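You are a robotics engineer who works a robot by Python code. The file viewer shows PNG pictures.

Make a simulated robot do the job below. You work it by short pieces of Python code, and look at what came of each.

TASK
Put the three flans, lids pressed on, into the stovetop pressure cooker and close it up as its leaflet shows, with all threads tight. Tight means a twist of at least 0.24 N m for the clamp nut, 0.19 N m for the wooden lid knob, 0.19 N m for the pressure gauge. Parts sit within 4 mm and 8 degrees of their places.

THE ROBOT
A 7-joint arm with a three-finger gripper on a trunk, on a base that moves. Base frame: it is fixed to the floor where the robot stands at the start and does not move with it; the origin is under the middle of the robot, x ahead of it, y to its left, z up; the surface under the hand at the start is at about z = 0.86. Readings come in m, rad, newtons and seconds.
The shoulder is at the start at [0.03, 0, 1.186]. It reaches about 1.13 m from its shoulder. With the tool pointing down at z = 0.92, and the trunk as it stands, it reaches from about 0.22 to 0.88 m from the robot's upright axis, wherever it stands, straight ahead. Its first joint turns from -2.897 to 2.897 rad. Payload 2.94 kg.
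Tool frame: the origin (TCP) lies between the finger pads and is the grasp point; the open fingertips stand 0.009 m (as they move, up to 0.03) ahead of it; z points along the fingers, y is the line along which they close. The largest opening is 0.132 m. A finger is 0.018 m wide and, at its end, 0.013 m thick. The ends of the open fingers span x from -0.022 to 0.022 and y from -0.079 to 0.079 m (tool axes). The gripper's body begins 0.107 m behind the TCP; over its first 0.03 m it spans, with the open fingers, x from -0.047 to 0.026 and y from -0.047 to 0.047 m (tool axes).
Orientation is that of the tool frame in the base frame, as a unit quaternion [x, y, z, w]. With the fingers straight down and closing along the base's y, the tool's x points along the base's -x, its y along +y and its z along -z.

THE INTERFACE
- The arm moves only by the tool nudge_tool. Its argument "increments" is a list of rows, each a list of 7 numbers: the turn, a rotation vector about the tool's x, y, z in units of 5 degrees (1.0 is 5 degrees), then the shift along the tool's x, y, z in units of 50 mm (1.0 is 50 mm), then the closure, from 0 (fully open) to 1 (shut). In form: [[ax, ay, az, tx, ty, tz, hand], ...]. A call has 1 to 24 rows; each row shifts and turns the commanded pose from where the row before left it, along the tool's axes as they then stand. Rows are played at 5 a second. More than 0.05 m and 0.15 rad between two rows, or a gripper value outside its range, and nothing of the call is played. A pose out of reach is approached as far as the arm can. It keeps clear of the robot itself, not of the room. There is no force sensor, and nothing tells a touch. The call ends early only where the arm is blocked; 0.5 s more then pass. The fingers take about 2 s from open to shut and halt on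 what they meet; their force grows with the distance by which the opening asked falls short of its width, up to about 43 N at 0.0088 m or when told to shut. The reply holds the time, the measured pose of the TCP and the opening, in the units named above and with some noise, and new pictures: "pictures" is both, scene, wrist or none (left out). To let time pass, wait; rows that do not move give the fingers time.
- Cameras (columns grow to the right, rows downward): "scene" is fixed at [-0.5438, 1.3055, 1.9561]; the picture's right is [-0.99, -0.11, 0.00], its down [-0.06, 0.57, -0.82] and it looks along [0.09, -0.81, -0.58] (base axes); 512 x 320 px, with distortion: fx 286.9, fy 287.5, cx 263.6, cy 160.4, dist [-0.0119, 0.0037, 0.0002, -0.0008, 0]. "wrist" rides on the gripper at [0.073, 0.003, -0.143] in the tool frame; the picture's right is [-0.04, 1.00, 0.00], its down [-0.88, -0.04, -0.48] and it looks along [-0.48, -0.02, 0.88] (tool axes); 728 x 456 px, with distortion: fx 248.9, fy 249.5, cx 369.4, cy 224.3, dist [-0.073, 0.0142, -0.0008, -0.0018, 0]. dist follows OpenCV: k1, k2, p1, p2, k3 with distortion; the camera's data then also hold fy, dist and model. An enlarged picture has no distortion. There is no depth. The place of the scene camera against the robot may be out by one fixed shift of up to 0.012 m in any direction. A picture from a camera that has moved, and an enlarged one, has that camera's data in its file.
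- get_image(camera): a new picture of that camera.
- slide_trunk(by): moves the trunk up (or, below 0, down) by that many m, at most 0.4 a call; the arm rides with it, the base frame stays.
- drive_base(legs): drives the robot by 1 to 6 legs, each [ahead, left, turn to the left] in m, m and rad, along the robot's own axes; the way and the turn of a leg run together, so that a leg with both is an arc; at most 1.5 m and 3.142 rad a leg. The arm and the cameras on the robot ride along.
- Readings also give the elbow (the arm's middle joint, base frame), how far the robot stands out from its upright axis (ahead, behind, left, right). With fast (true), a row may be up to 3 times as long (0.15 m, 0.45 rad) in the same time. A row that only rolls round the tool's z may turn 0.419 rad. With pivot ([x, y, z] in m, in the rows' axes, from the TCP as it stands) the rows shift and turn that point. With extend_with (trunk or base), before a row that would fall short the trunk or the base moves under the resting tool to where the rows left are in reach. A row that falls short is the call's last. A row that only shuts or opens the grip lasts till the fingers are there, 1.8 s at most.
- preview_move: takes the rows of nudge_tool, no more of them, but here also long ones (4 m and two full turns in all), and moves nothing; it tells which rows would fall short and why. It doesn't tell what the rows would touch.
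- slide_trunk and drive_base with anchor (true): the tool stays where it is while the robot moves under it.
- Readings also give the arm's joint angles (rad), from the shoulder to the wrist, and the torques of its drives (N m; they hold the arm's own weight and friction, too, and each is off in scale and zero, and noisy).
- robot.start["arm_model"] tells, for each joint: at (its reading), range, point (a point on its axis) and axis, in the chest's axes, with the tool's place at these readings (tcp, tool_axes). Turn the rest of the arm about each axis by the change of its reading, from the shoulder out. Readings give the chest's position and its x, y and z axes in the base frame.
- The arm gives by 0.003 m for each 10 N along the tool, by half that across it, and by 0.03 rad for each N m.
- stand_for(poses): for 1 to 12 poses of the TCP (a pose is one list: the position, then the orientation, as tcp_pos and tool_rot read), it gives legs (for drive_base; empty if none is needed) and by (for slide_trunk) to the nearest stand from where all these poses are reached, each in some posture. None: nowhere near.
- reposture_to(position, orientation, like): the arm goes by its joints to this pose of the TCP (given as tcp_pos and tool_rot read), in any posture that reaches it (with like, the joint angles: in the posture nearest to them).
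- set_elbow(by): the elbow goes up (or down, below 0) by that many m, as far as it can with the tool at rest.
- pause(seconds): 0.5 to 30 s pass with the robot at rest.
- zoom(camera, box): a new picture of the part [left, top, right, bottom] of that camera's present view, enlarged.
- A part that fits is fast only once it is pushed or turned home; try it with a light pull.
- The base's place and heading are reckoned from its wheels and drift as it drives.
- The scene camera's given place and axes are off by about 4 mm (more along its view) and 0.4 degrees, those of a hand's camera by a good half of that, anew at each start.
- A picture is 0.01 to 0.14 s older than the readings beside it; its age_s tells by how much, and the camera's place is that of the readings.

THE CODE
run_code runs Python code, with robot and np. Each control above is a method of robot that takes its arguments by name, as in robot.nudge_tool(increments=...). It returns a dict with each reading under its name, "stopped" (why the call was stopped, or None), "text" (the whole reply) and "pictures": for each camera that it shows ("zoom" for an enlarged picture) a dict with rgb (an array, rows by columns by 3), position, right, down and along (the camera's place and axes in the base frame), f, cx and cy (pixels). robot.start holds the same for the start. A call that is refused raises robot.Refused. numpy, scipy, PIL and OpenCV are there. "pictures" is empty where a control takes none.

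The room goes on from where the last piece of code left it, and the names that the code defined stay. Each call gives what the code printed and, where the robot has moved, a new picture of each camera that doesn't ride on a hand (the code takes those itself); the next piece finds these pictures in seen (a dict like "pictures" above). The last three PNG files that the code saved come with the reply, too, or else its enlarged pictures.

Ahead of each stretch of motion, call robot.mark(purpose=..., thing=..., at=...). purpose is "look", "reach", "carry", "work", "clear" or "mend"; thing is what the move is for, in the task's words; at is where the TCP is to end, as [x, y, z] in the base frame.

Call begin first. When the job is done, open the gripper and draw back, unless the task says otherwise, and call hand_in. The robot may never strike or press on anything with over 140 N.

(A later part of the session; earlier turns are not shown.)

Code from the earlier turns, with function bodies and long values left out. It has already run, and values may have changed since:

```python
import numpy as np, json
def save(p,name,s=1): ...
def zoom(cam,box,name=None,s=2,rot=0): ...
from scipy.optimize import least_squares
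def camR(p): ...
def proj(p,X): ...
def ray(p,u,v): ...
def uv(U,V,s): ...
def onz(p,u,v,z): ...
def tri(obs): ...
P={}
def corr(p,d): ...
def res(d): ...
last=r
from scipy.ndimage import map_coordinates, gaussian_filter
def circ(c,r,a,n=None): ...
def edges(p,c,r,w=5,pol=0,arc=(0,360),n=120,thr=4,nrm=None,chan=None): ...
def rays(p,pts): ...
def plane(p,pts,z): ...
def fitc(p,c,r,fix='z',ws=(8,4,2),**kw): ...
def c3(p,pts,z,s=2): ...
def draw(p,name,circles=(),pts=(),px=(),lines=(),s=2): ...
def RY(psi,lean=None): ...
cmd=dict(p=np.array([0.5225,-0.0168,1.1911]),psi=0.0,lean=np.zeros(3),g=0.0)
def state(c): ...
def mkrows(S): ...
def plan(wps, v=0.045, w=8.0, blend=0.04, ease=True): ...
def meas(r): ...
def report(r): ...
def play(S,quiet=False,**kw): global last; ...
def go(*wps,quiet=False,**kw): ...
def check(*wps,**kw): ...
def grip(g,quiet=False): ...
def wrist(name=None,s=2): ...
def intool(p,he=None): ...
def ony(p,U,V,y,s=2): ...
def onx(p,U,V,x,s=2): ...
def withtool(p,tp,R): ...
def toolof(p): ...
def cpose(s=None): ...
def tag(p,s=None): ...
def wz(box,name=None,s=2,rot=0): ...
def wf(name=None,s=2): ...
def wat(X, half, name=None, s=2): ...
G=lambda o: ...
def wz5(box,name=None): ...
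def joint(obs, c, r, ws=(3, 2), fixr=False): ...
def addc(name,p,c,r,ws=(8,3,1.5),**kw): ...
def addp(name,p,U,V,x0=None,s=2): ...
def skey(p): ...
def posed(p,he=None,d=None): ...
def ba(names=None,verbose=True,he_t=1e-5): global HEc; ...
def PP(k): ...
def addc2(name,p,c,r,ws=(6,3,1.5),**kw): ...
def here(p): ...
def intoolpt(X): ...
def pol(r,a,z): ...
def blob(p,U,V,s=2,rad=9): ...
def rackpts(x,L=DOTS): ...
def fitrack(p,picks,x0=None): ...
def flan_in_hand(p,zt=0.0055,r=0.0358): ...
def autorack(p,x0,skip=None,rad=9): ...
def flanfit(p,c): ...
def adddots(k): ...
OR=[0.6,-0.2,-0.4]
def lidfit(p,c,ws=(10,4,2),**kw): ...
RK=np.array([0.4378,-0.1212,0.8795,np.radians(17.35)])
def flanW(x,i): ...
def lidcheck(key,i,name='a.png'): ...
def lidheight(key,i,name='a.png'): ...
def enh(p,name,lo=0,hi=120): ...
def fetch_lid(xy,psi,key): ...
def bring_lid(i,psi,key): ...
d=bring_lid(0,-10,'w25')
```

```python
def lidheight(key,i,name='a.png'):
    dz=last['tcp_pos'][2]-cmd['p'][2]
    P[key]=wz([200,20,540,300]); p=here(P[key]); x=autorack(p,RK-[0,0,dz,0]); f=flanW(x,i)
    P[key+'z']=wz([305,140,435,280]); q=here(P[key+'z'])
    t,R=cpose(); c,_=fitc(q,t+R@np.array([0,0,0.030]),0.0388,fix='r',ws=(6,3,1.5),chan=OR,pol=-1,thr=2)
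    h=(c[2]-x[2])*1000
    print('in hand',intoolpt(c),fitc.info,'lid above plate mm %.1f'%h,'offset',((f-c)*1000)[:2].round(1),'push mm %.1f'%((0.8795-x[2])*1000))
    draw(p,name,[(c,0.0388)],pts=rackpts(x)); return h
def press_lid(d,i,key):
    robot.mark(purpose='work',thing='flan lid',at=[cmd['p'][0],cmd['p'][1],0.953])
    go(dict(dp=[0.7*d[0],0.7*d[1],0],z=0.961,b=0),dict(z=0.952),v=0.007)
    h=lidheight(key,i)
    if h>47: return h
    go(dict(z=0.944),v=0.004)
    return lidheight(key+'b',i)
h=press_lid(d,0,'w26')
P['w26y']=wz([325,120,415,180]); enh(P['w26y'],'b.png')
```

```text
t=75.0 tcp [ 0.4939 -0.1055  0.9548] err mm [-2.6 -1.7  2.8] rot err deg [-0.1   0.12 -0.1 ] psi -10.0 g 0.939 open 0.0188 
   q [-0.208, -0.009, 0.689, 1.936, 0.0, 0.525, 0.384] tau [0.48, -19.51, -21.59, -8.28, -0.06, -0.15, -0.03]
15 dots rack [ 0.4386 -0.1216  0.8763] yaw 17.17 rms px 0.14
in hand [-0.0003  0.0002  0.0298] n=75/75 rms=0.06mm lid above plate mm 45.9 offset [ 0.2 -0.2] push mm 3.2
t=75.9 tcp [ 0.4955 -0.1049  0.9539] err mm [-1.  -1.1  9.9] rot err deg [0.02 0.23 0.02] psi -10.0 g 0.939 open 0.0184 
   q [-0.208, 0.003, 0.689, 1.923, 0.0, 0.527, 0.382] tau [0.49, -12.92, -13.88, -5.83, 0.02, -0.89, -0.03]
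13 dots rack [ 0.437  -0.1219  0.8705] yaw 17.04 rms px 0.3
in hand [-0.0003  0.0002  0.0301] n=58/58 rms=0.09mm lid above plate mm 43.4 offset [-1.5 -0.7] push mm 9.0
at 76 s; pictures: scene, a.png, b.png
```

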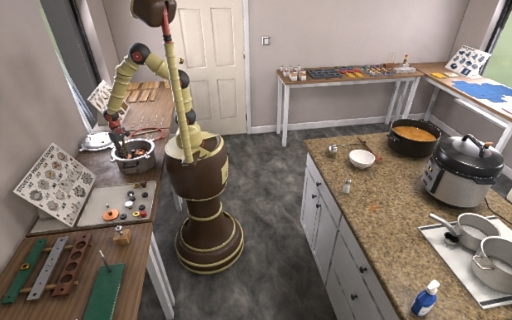

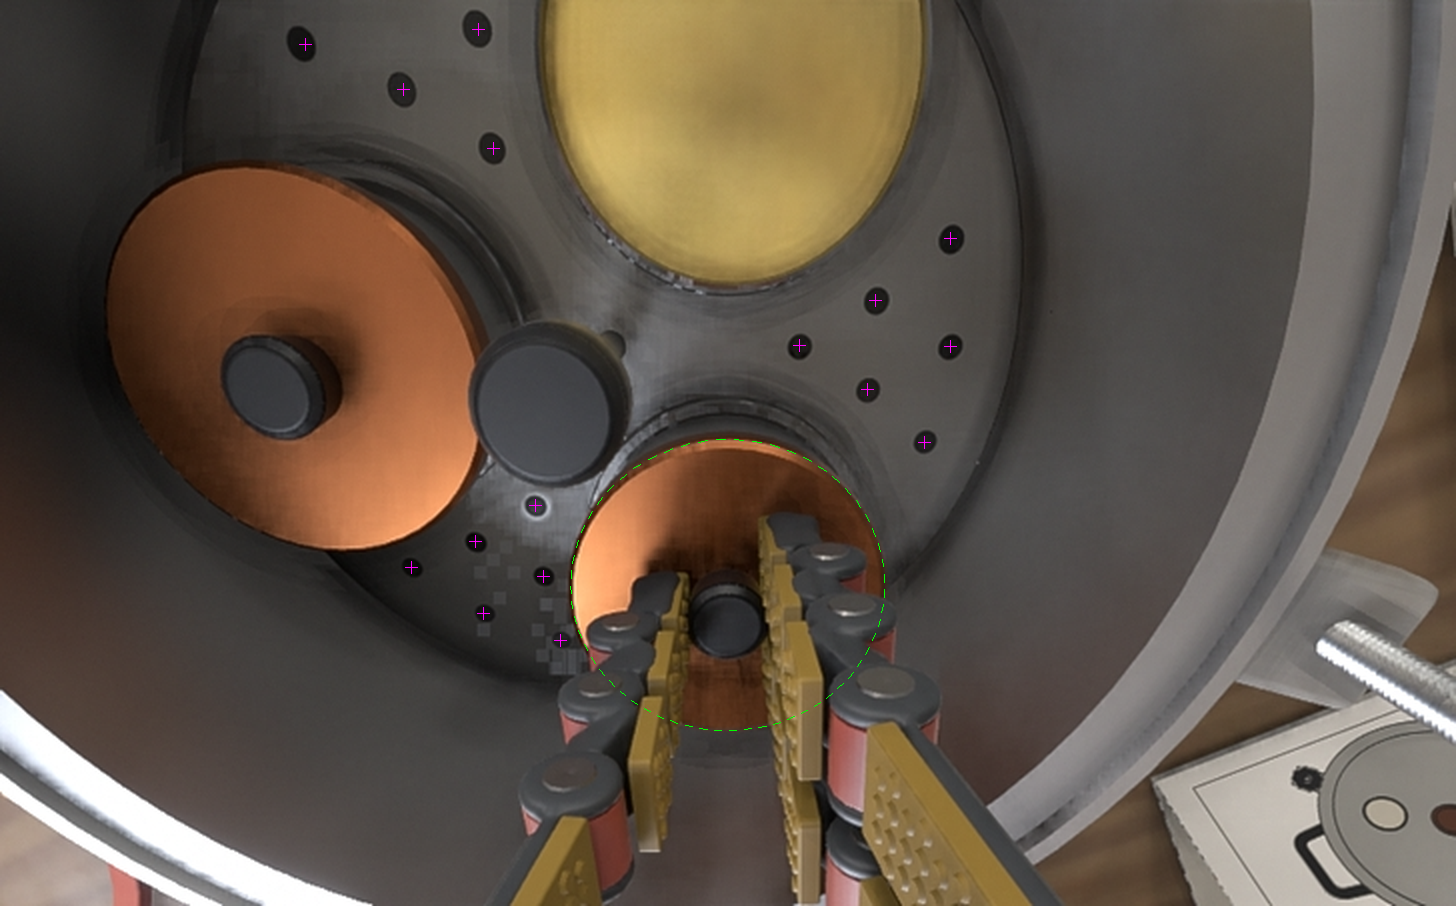

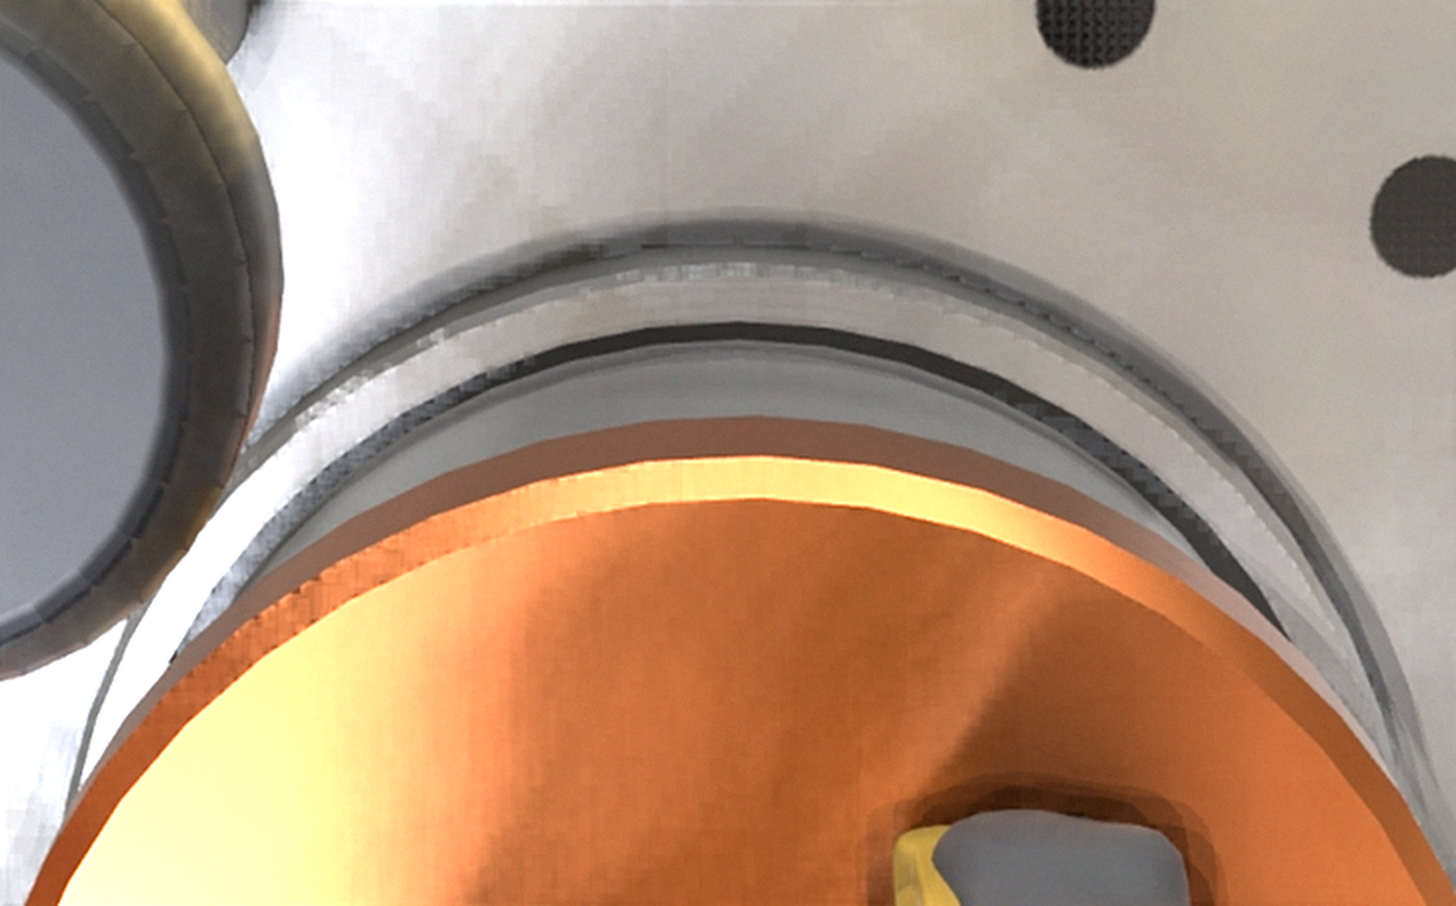

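```python
def edgeprofile(p):
    g=np.asarray(p['rgb']).astype(float).mean(2)[100:230,355:385].mean(1); d=np.gradient(gaussian_filter(g,1))
    return [(100+i,round(d[i],1)) for i in range(1,len(d)-1) if abs(d[i])>1.5 and abs(d[i])>=abs(d[i-1]) and abs(d[i])>=abs(d[i+1])]
print(edgeprofile(P['w26y']))
go(dict(z=0.957),v=0.007)
P['w27y']=wz([325,120,415,180]); enh(P['w27y'],'b.png'); print(edgeprofile(P['w27y']))
```

```text
[(103, np.float64(-2.7)), (109, np.float64(-4.6)), (125, np.float64(2.4)), (131, np.float64(4.4)), (161, np.float64(-13.4)), (170, np.float64(8.4)), (175, np.float64(2.3)), (179, np.float64(2.2)), (208, np.float64(-5.3)), (228, np.float64(22.3))]
t=77.0 tcp [ 0.494  -0.1057  0.958 ] err mm [-2.5 -1.9  1. ] rot err deg [-0.11  0.01 -0.1 ] psi -10.0 g 0.939 open 0.0184 
   q [-0.209, -0.016, 0.686, 1.939, -0.002, 0.532, 0.386] tau [0.75, -22.78, -25.65, -10.09, 0.02, 0.03, -0.06]
[(112, np.float64(-2.9)), (118, np.float64(-5.2)), (128, np.float64(-2.6)), (133, np.float64(3.3)), (139, np.float64(3.7)), (147, np.float64(1.8)), (159, np.float64(-1.7)), (167, np.float64(-10.5)), (179, np.float64(8.0)), (211, np.float64(-5.4))]
at 77 s; pictures: scene, b.png
```

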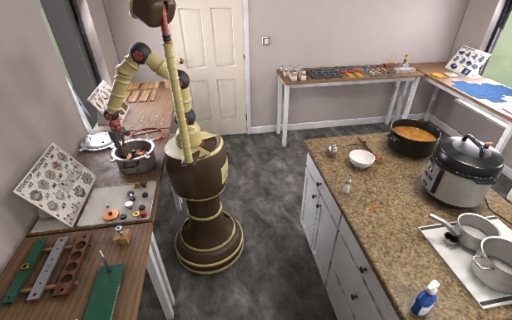

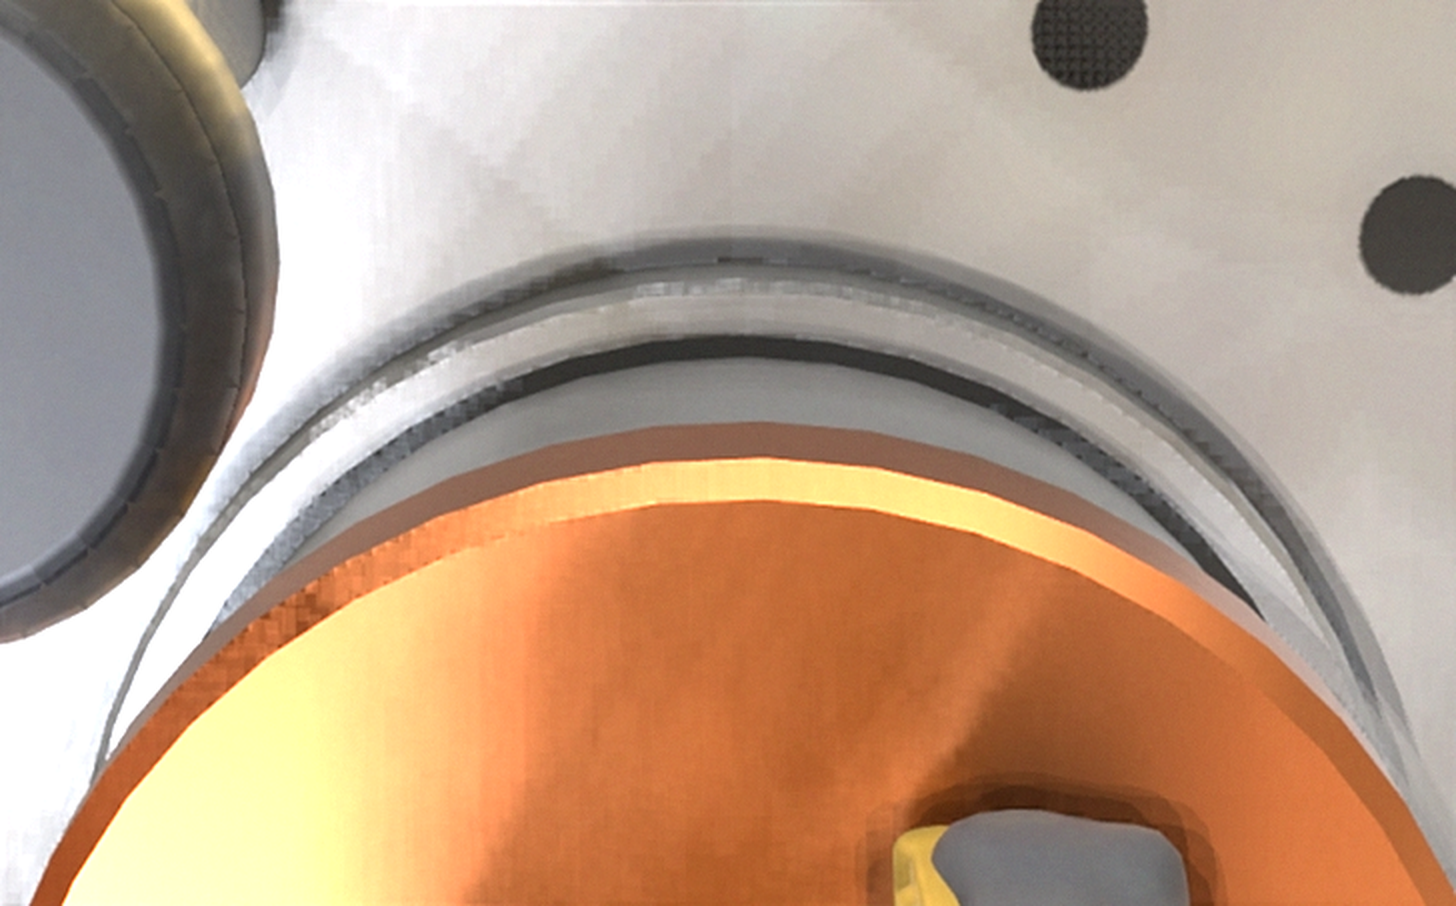

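```python
go(dict(dp=[0.0004,0,0],z=0.952),v=0.006,quiet=True)
robot.mark(purpose='clear',thing='flan lid',at=[0.496,-0.104,1.06])
grip(G(0.034),quiet=True)
fetch_lid(np.array([0.3597,0.3372]),20,'w28')
P['w28_all']=wz([180,0,560,200])
d=bring_lid(1,35,'w29')
```

```text
t=82.1 tcp [0.3586 0.3358 0.9405] err mm [-1.1 -1.4  0.5] rot err deg [-0.49  0.15 -0.08] psi 20.0 g 0.712 open 0.0376 
   q [-1.094, 0.379, 0.557, 1.491, -0.002, 0.719, 0.747] tau [0.01, -34.45, -28.63, -11.06, 0.02, -0.1, -0.11]
lid [0.3596 0.3375 0.874 ] 0.0389 n=87/87 rms=0.06mm
t=84.3 tcp [0.3578 0.3361 0.9045] err mm [-1.8 -1.4  1. ] rot err deg [-0.32 -0.17 -0.08] psi 20.0 g 0.939 open 0.0187 
   q [-1.096, 0.422, 0.585, 1.478, -0.003, 0.654, 0.75] tau [0.52, -35.47, -29.02, -10.47, -0.01, -0.07, -0.1]
lid [0.36   0.3377 0.874 ] 0.0387 n=79/79 rms=0.06mm
[-0.0004  0.0001  0.0295]
t=88.3 tcp [ 0.3925 -0.0825  0.9694] err mm [-1.2 -2.9  1.4] rot err deg [-0.03  0.11  0.17] psi 35.0 g 0.939 open 0.0187 
   q [-0.346, -0.232, 0.731, 2.155, -0.003, 0.485, -0.265] tau [0.23, -16.21, -21.23, -8.25, -0.09, -0.02, -0.03]
10 dots rack [ 0.4378 -0.1209  0.8784] yaw 16.93 rms px 0.21
lid [ 0.394  -0.0793  0.938 ] 0.0387 n=79/80 rms=0.13mm
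in hand [-0.0004  0.      0.03  ]
flan-lid mm [  0.0705   0.4143 -17.5541]
at 88 s; pictures: scene, a.png, b.png
```

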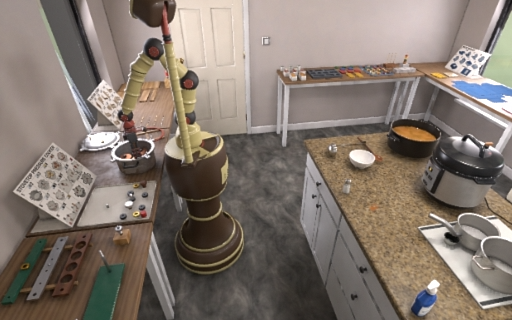

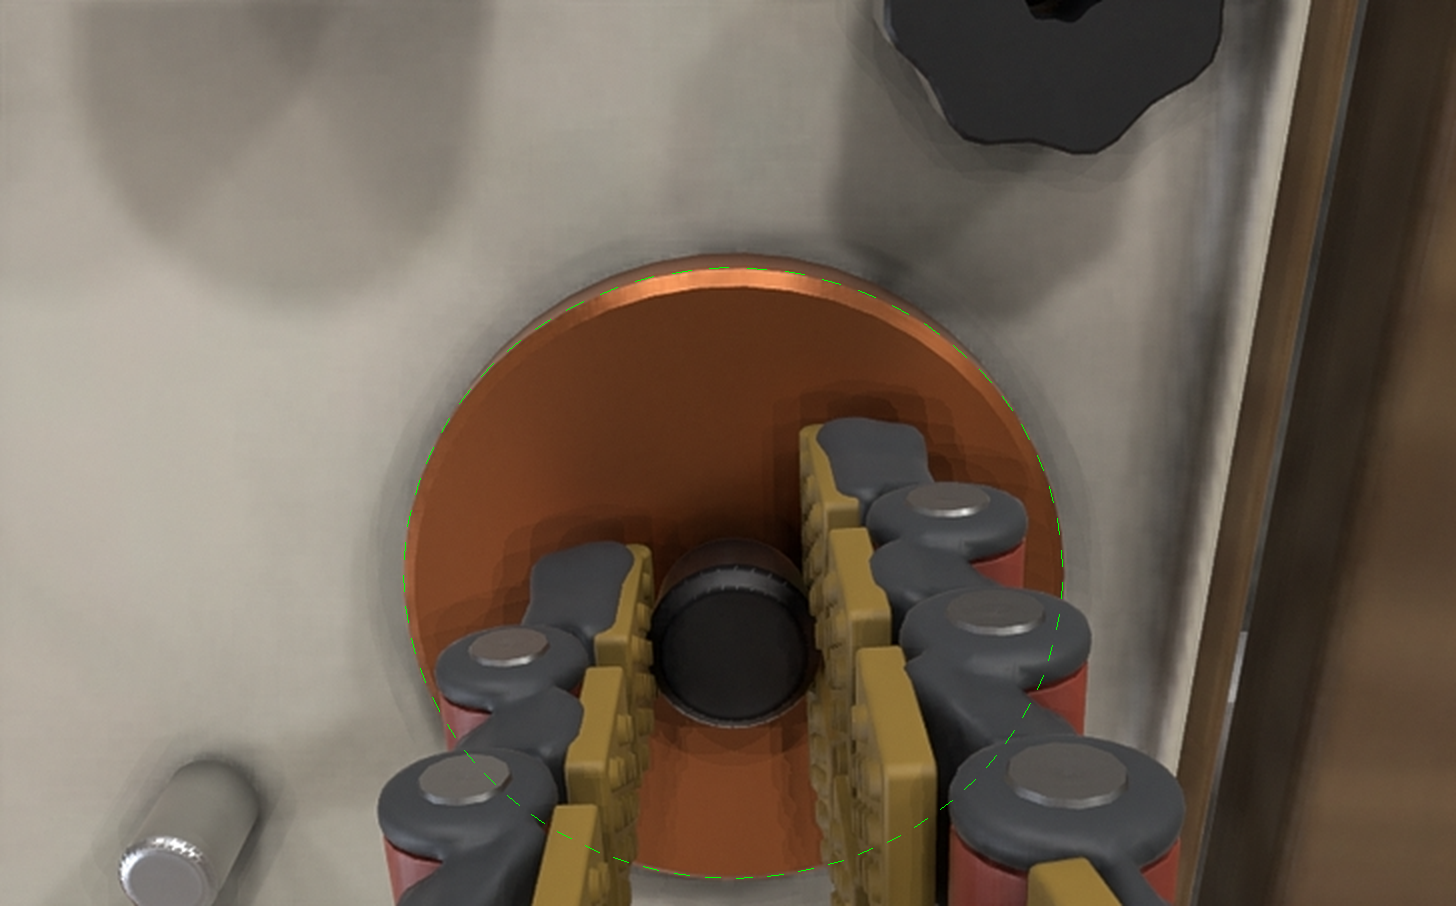

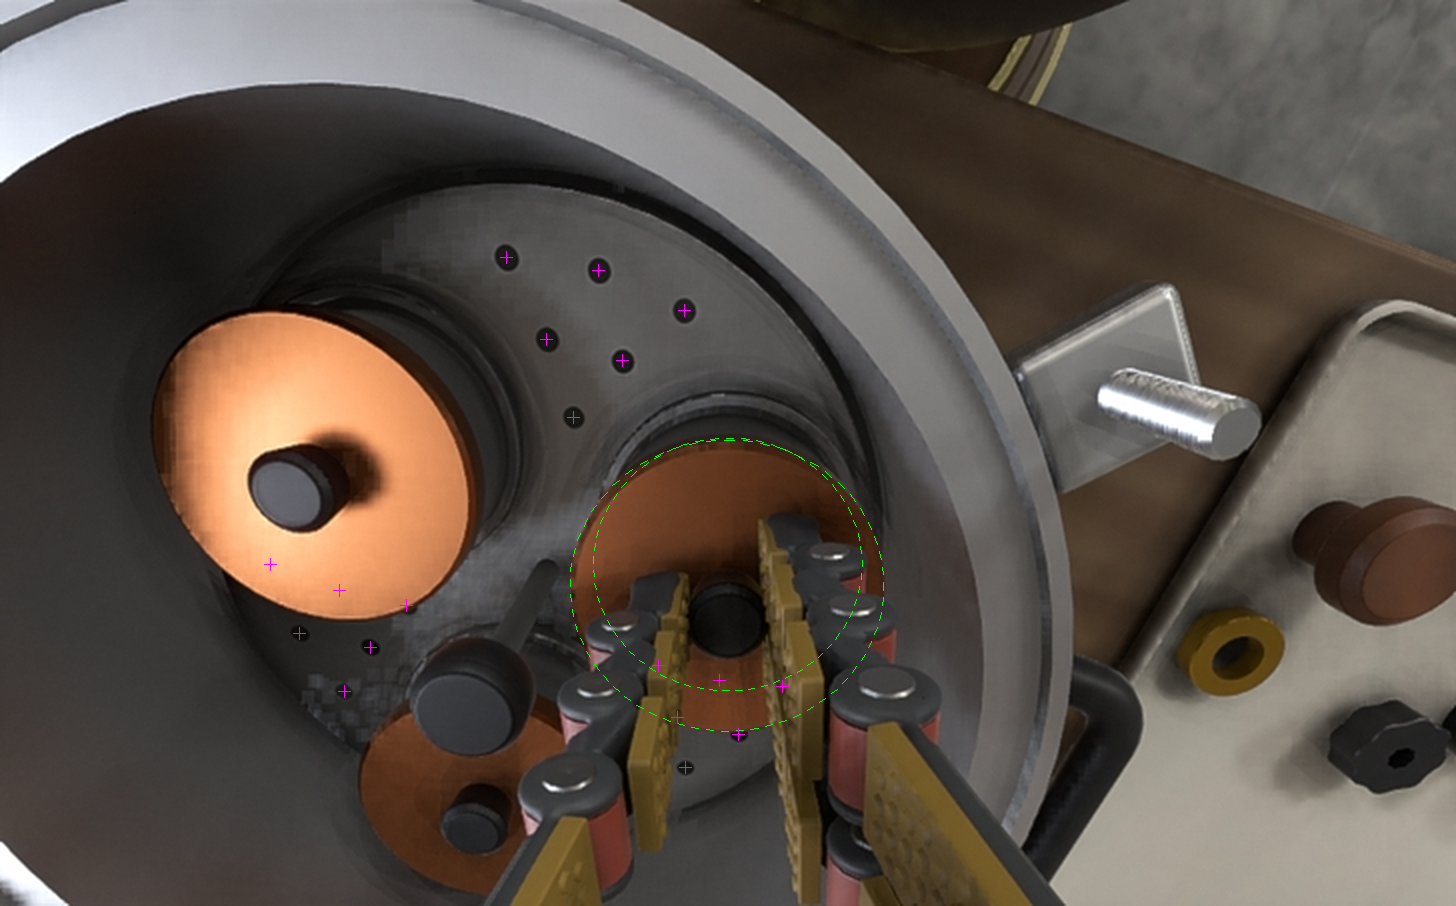

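```python
h=press_lid(d*0.3,1,'w30')
P['w30y']=wz([325,120,415,180]); enh(P['w30y'],'b.png'); print(edgeprofile(P['w30y']))
if h<47:
    go(dict(z=0.957),v=0.007)
    P['w31y']=wz([325,120,415,180]); enh(P['w31y'],'c.png'); print(edgeprofile(P['w31y']))
```

```text
t=89.5 tcp [ 0.3935 -0.0802  0.9548] err mm [-0.2 -0.7  2.8] rot err deg [0.   0.   0.17] psi 35.0 g 0.939 open 0.0187 
   q [-0.349, -0.208, 0.754, 2.143, -0.003, 0.449, -0.262] tau [-0.69, -14.07, -19.5, -8.01, 0.2, -0.18, -0.03]
9 dots rack [ 0.4375 -0.1215  0.876 ] yaw 16.91 rms px 0.08
in hand [-0.0007  0.0001  0.03  ] n=77/77 rms=0.10mm lid above plate mm 45.9 offset [-0.5 -0.4] push mm 3.5
t=90.5 tcp [ 0.3938 -0.0809  0.9537] err mm [ 0.1 -1.4  9.7] rot err deg [ 0.03 -0.11  0.38] psi 35.0 g 0.939 open 0.0182 
   q [-0.347, -0.201, 0.757, 2.138, -0.002, 0.445, -0.267] tau [0.26, -8.23, -11.56, -5.35, 0.11, -0.83, -0.01]
10 dots rack [ 0.437  -0.122   0.8694] yaw 16.81 rms px 0.13
in hand [-0.0004  0.0001  0.0287] n=79/79 rms=0.11mm lid above plate mm 45.9 offset [-0.7 -0.8] push mm 10.1
[(105, np.float64(-6.5)), (115, np.float64(-3.6)), (119, np.float64(3.0)), (125, np.float64(7.7)), (132, np.float64(11.5)), (155, np.float64(-11.6)), (161, np.float64(-2.4)), (166, np.float64(-2.4)), (172, np.float64(-2.5)), (180, np.float64(4.2)), (214, np.float64(-4.2))]
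t=91.5 tcp [ 0.3921 -0.0808  0.9574] err mm [-1.6 -1.3  0.4] rot err deg [-0.14  0.07  0.28] psi 35.0 g 0.939 open 0.0182 
   q [-0.349, -0.215, 0.749, 2.15, -0.003, 0.456, -0.262] tau [0.56, -16.13, -21.98, -9.33, -0.02, -0.08, -0.07]
[(108, np.float64(-2.3)), (114, np.float64(-4.2)), (120, np.float64(-2.4)), (126, np.float64(-4.7)), (130, np.float64(2.4)), (135, np.float64(7.5)), (141, np.float64(11.4)), (145, np.float64(-1.6)), (163, np.float64(-13.8)), (177, np.float64(-2.5)), (180, np.float64(7.2)), (214, np.float64(-3.6))]
at 92 s; pictures: scene, a.png, b.png, c.png
```

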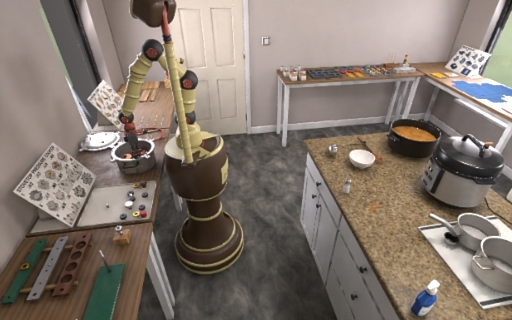

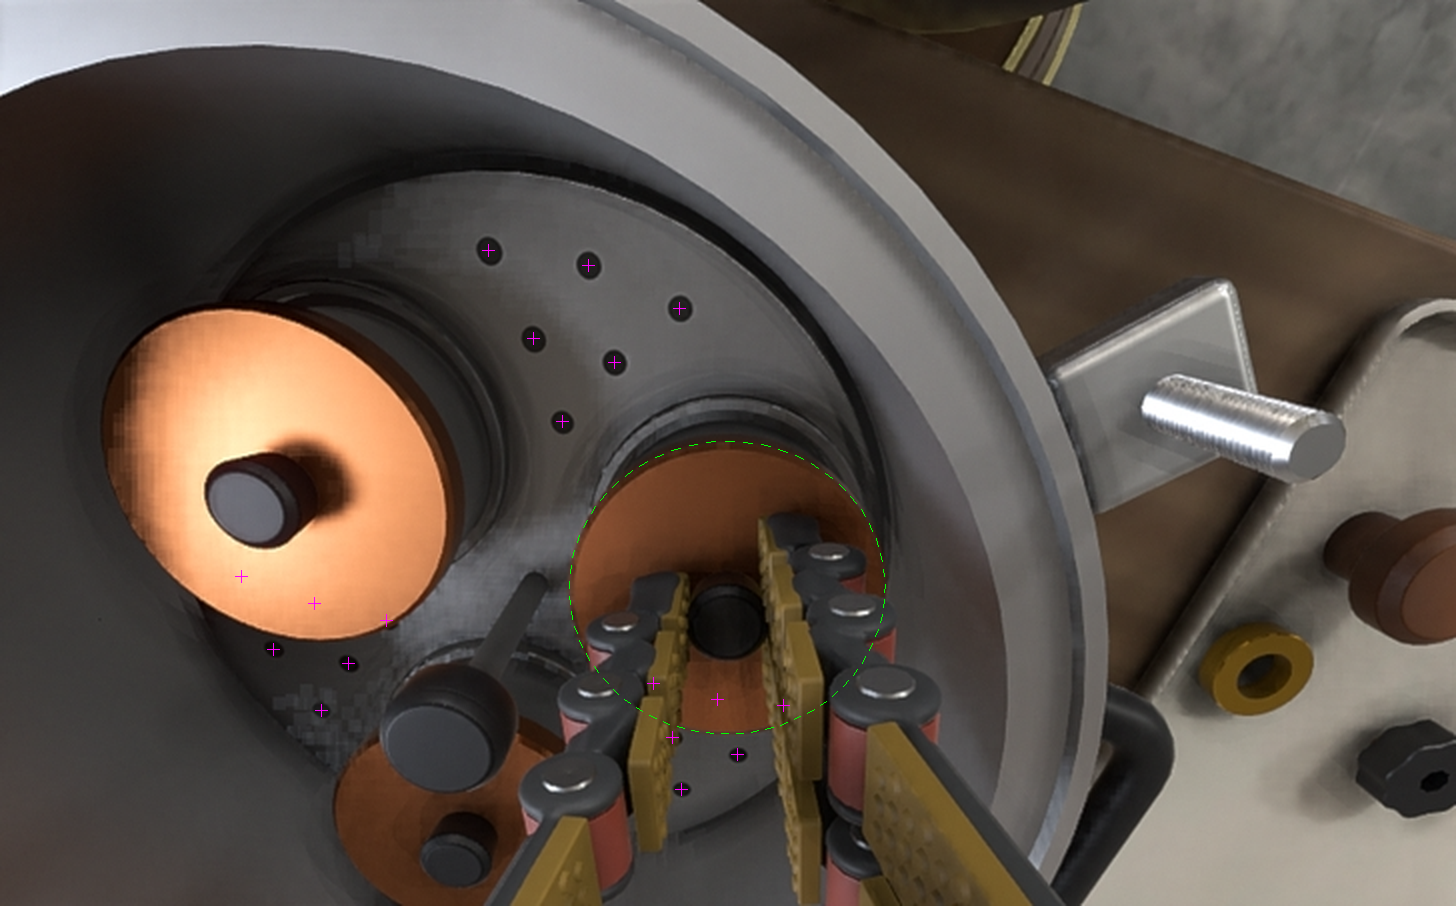

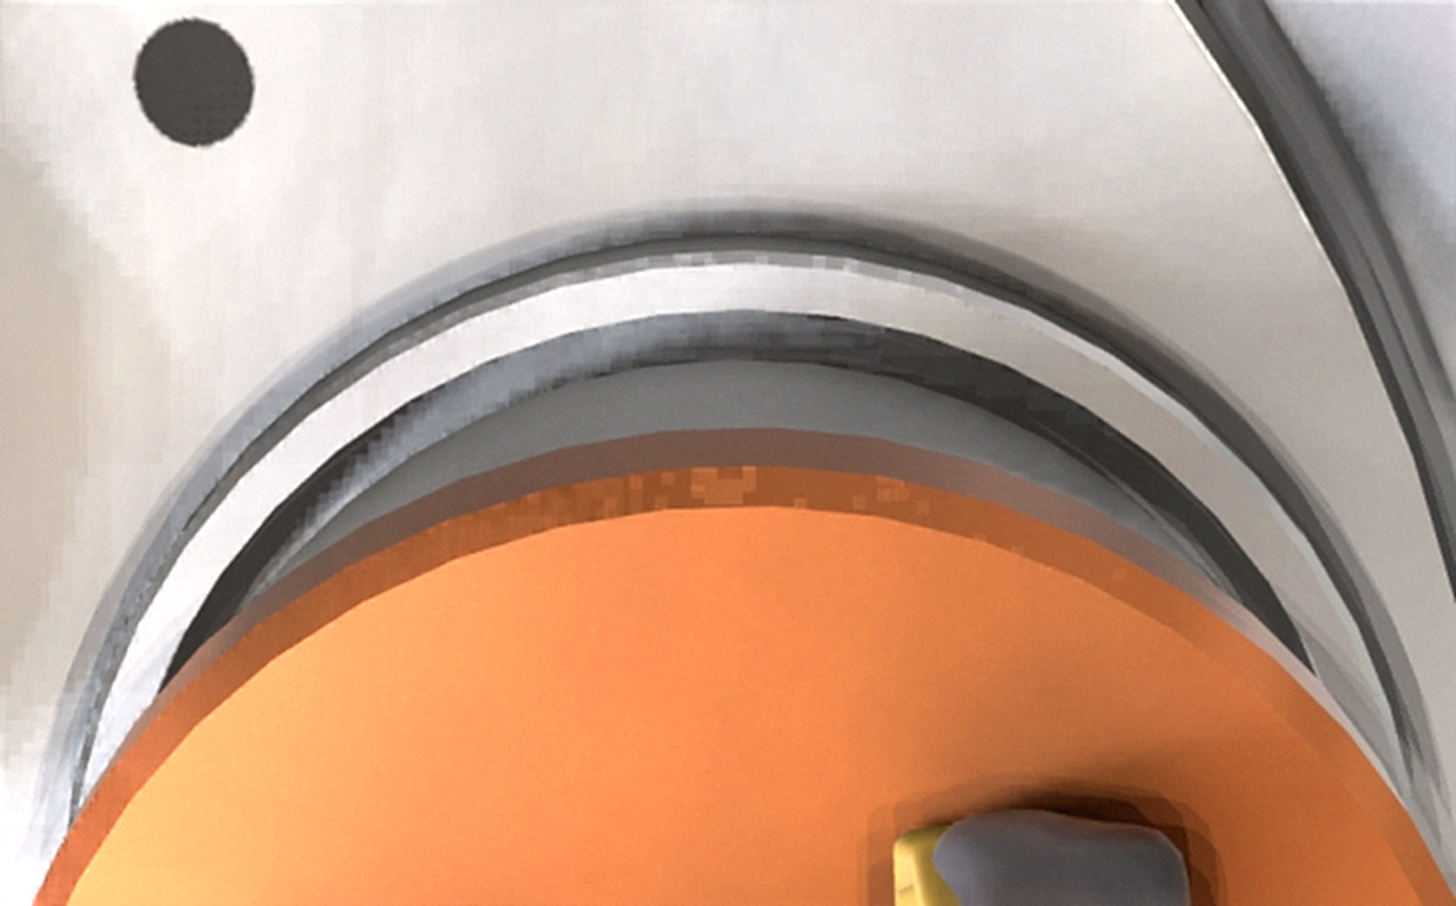

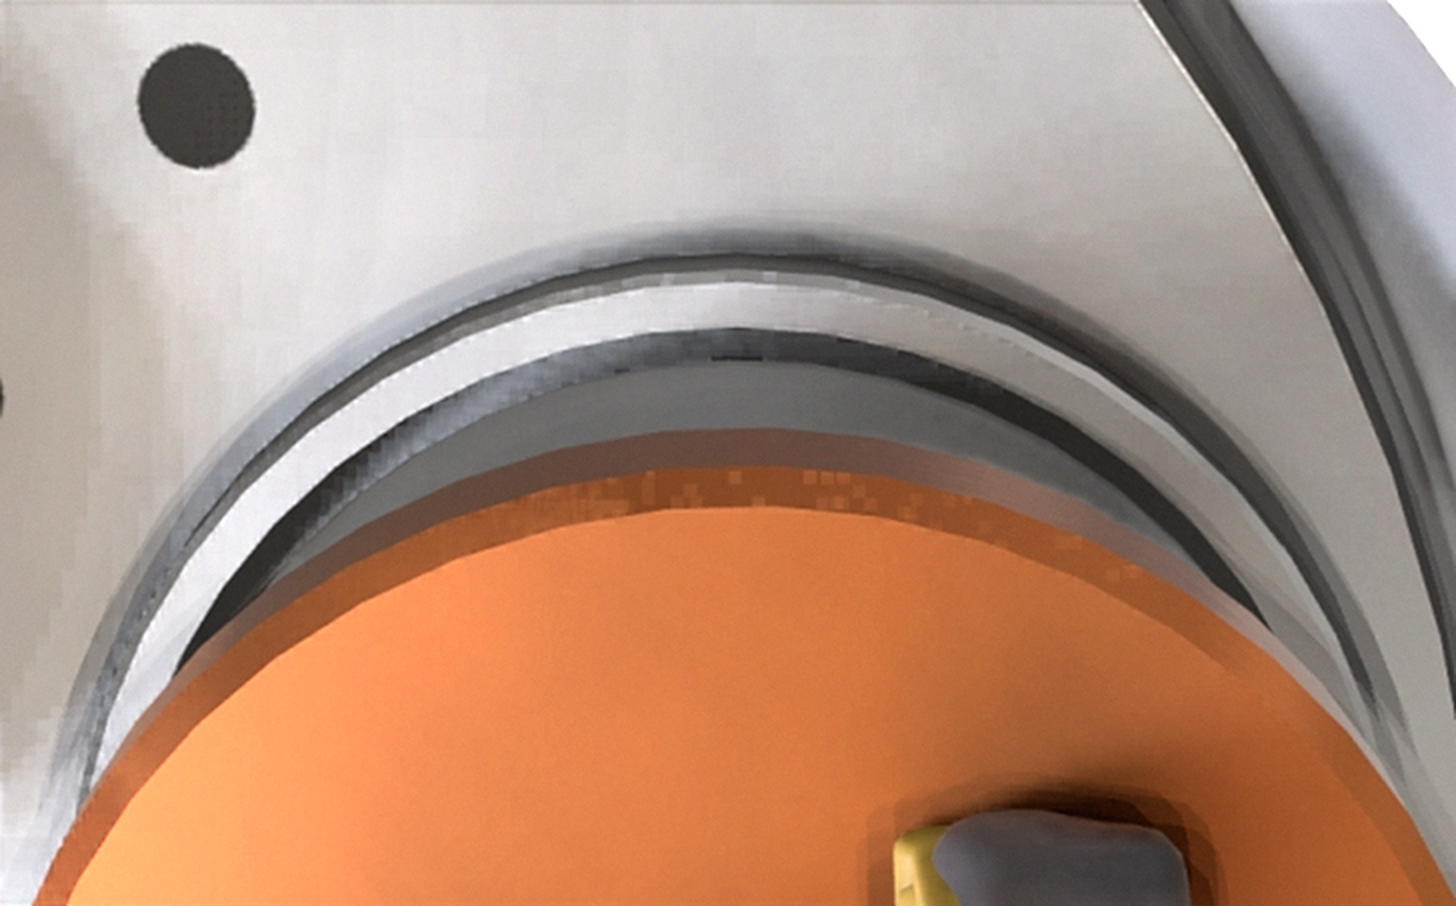

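```python
go(dict(dp=[0.0003,0,0],z=0.952),v=0.006,quiet=True)
robot.mark(purpose='clear',thing='flan lid',at=[0.394,-0.08,1.06])
grip(G(0.034))
save(P['w4_gask'],'a.png',2); save(P['w2_gask'],'b.png',2); save(P['w1_gask'],'c.png',2)
```

```text
t=92.9 tcp [ 0.3928 -0.0829  0.9534] err mm [-1.2 -3.4  1.4] rot err deg [0.   0.   0.28] psi 35.0 g 0.742 open 0.0335 
   q [-0.347, -0.208, 0.754, 2.145, -0.003, 0.449, -0.264] tau [-0.6, -14.2, -19.41, -7.42, -0.07, 0.02, -0.02]
at 93 s; pictures: scene, a.png, b.png, c.png
```

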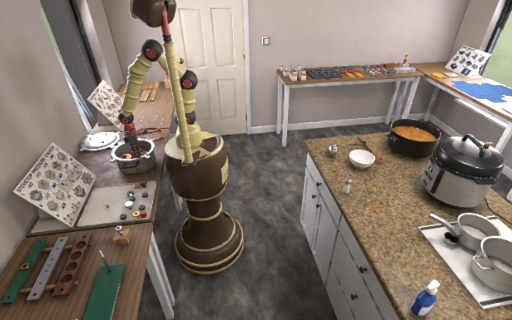

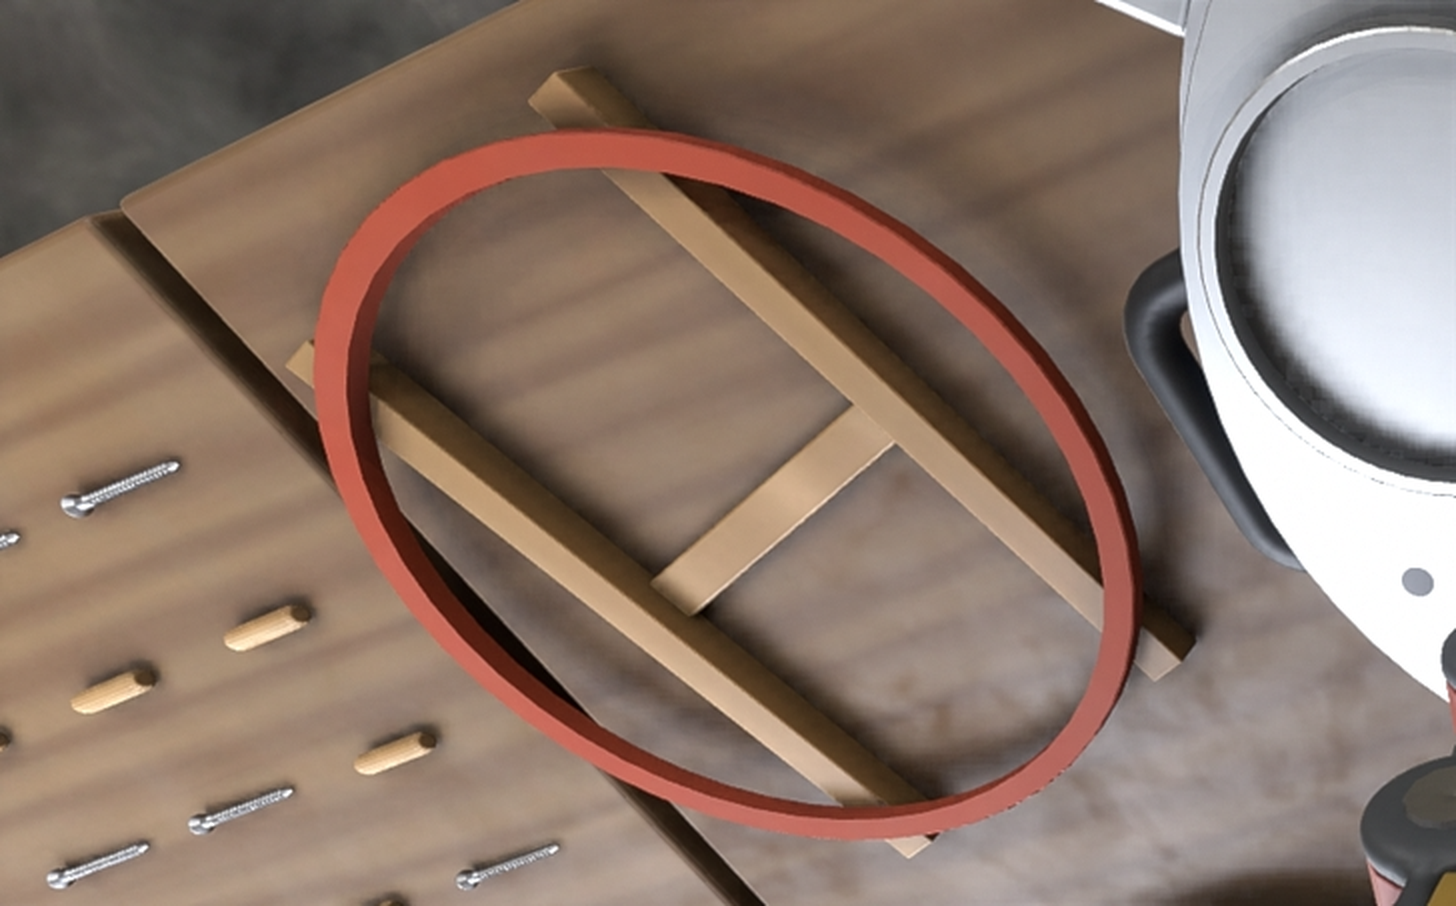

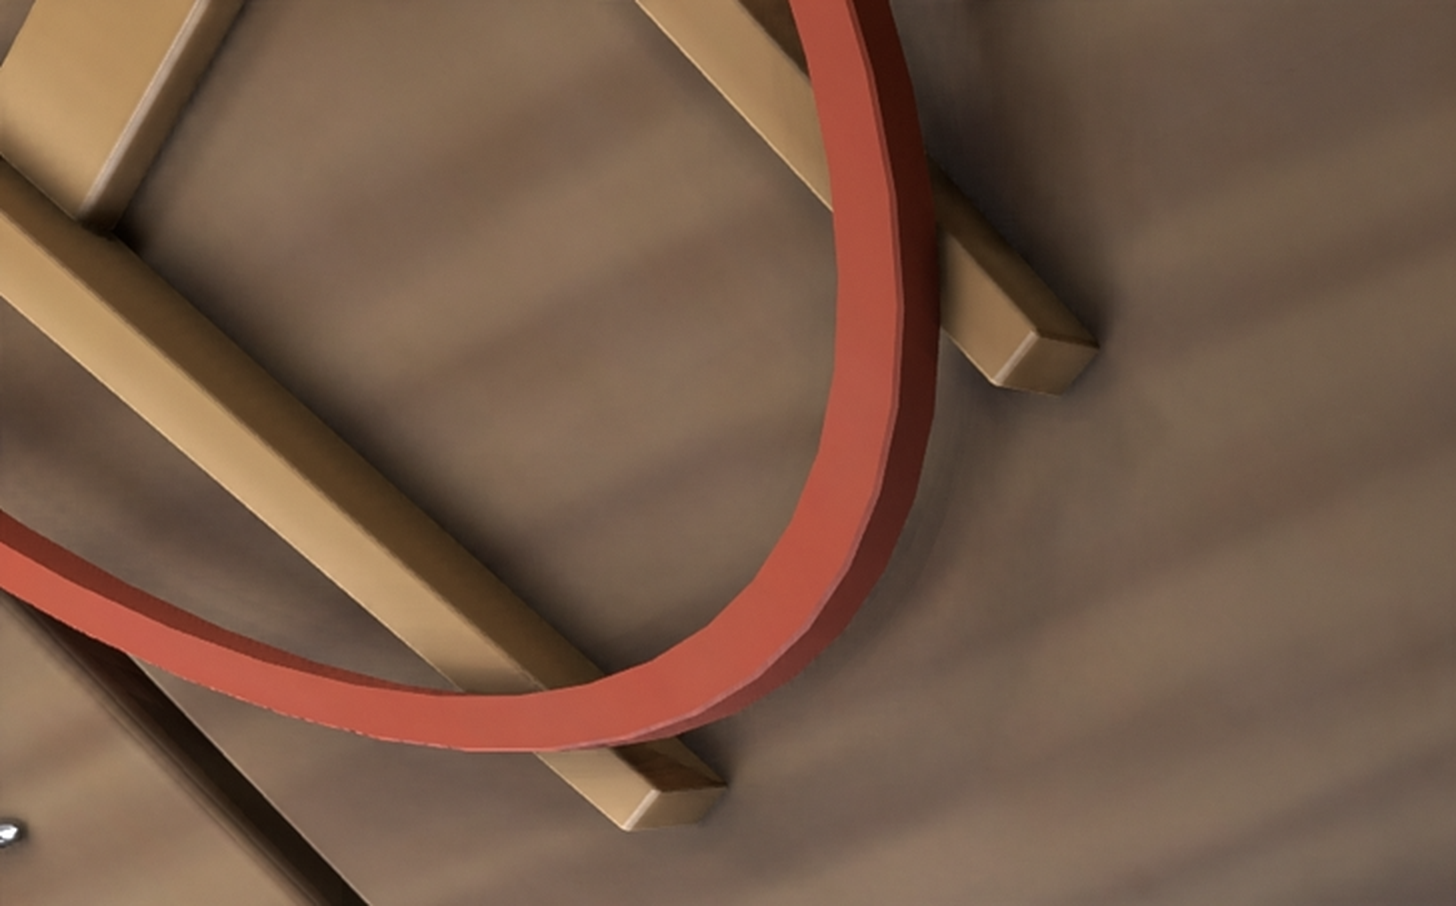

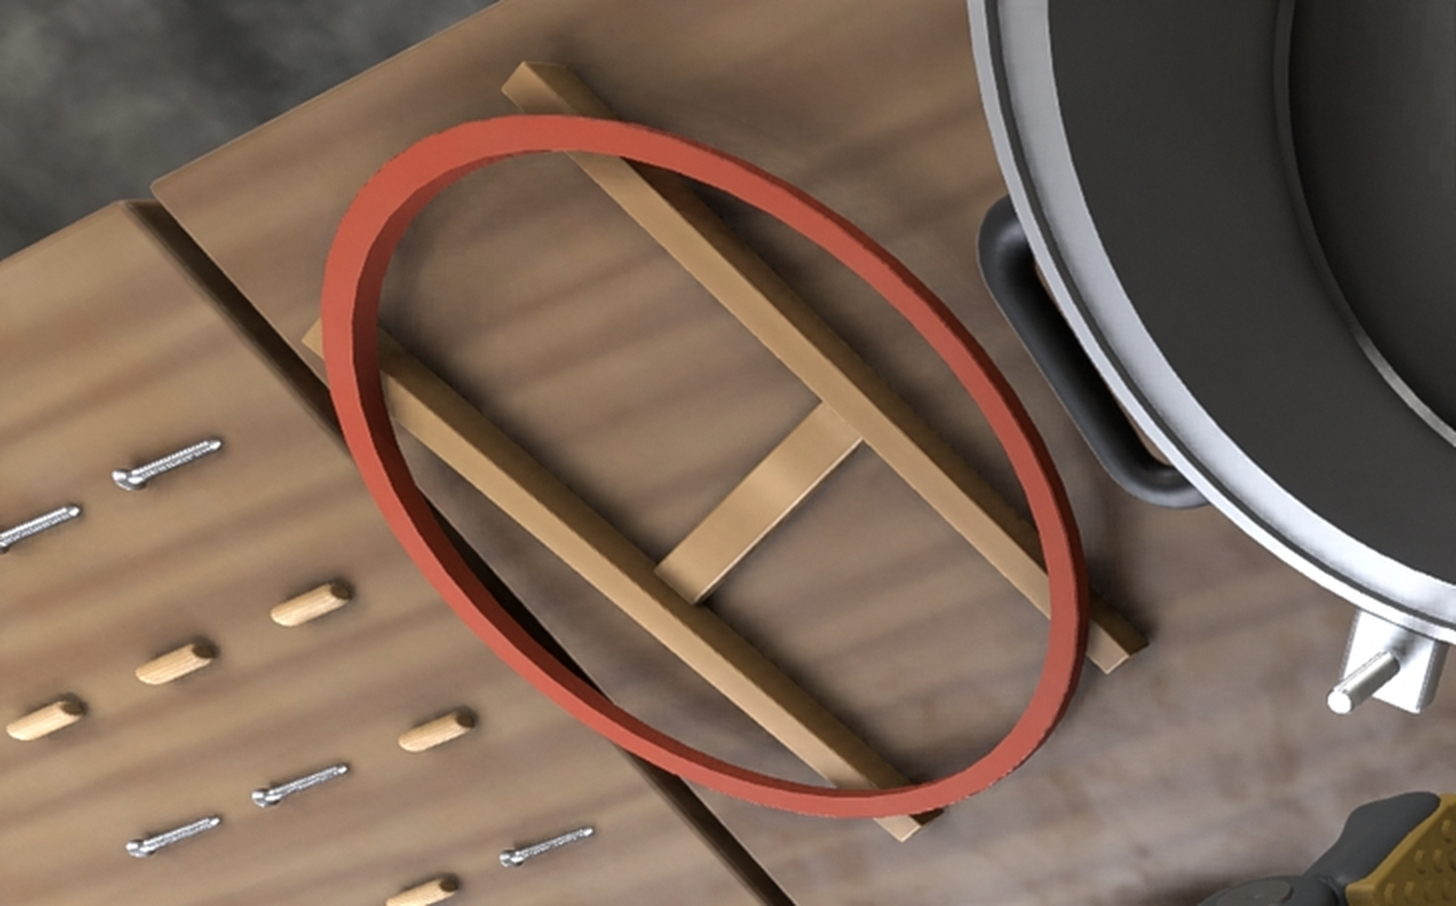

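```python
RD=[0.6,-0.45,-0.15]
pk={'w4_gask':dict(out=[(314,370),(400,188),(340,490),(500,700),(870,838),(1060,765)],inn=[(620,168),(850,230),(1020,380),(1104,590),(1050,742),(347,390)]),
    'w1_gask':dict(out=[(321,300),(400,155),(350,455),(520,670),(860,816),(1010,762)],inn=[(560,151),(800,218),(980,390),(1051,590),(1000,740),(352,320)]),
    'w5_gask':dict(out=[(98,300),(200,130),(130,420),(400,700),(880,848),(1060,800)],inn=[(400,135),(700,190),(950,360),(1110,630),(1040,770),(144,300)])}
def multic(picks,x0):
    def f(x):
        o=[]
        for k,pts in picks:
            X=plane(PP(k),[uv(U,V,2) for U,V in pts],x[2]); o.append(np.hypot(X[:,0]-x[0],X[:,1]-x[1])-x[3])
        return np.concatenate(o)
    s=least_squares(f,x0,x_scale=0.001,loss='soft_l1',f_scale=0.0005); return s.x,np.abs(s.fun).max()
print(multic([(k,v['out']) for k,v in pk.items()]+[('w2_gask',[(130,655),(300,717),(500,752)])],[0.5,-0.42,0.89,0.12]))
print(multic([(k,v['inn']) for k,v in pk.items()]+[('w2_gask',[(792,10),(833,210),(835,370),(790,520),(650,662),(545,690)])],[0.5,-0.42,0.89,0.11]))
for n,a,b in [('rail1 far top',(1157,681),(997,385)),('rail2 far top',(910,858),(626,830)),('rail1 far foot',(1196,640),(1099,347))]:
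    print(n,tri([(PP('w4_gask'),*uv(*a,2)),(PP('w2_gask'),*uv(*b,2))]))
for n,a,b in [('rail1 near top',(528,101),(311,52)),('rail2 near top',(285,365),(91,353))]:
    print(n,tri([(PP('w4_gask'),*uv(*a,2)),(PP('w5_gask'),*uv(*b,2))]))
```

```text
(array([ 0.5249, -0.4589,  0.8828,  0.1192]), np.float64(0.002464800662281219))
(array([ 0.5241, -0.458 ,  0.882 ,  0.1111]), np.float64(0.0031301376772031597))
rail1 far top (array([ 0.5932, -0.348 ,  0.8755]), [4.3171644120307734e-05, 4.31716441202592e-05])
rail2 far top (array([ 0.6597, -0.4592,  0.8756]), [0.0001379773591297245, 0.0001379773591296647])
rail1 far foot (array([ 0.5862, -0.3379,  0.8614]), [1.6692006851650448e-05, 1.6692006851777333e-05])
rail1 near top (array([ 0.3965, -0.4656,  0.8757]), [0.00035677385935517725, 0.00035677385935524973])
rail2 near top (array([ 0.4632, -0.5787,  0.8739]), [0.0009053584735974378, 0.0009053584735974117])
at 93 s; pictures: none, as the robot has not moved
```

```python
GC=np.array([0.5245,-0.4585]); ga=np.radians(297); gp=GC+0.1150*np.array([np.cos(ga),np.sin(ga)])
robot.mark(purpose='reach',thing='gasket ring',at=[gp[0],gp[1],0.903])
go(dict(z=1.07,b=0.04),dict(p=[0.49,-0.33,1.06],psi=30,g=G(0.03),b=0.08),dict(p=[*gp,0.965],psi=27,b=0.02),dict(z=0.94))
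P['w32']=wf('w.png'); P['w32z']=wz([290,60,620,300],'a.png')
```

```text
t=97.4 tcp [ 0.576  -0.5605  0.9401] err mm [-0.7  0.5  0.1] rot err deg [ 0.08  0.14 -0.04] psi 27.0 g 0.773 open 0.0302 
   q [0.648, 0.417, 0.541, 1.436, 0.0, 0.742, -1.122] tau [0.24, -35.84, -29.43, -11.19, -0.1, -0.04, -0.06]
at 97 s; pictures: scene, w.png, a.png
```

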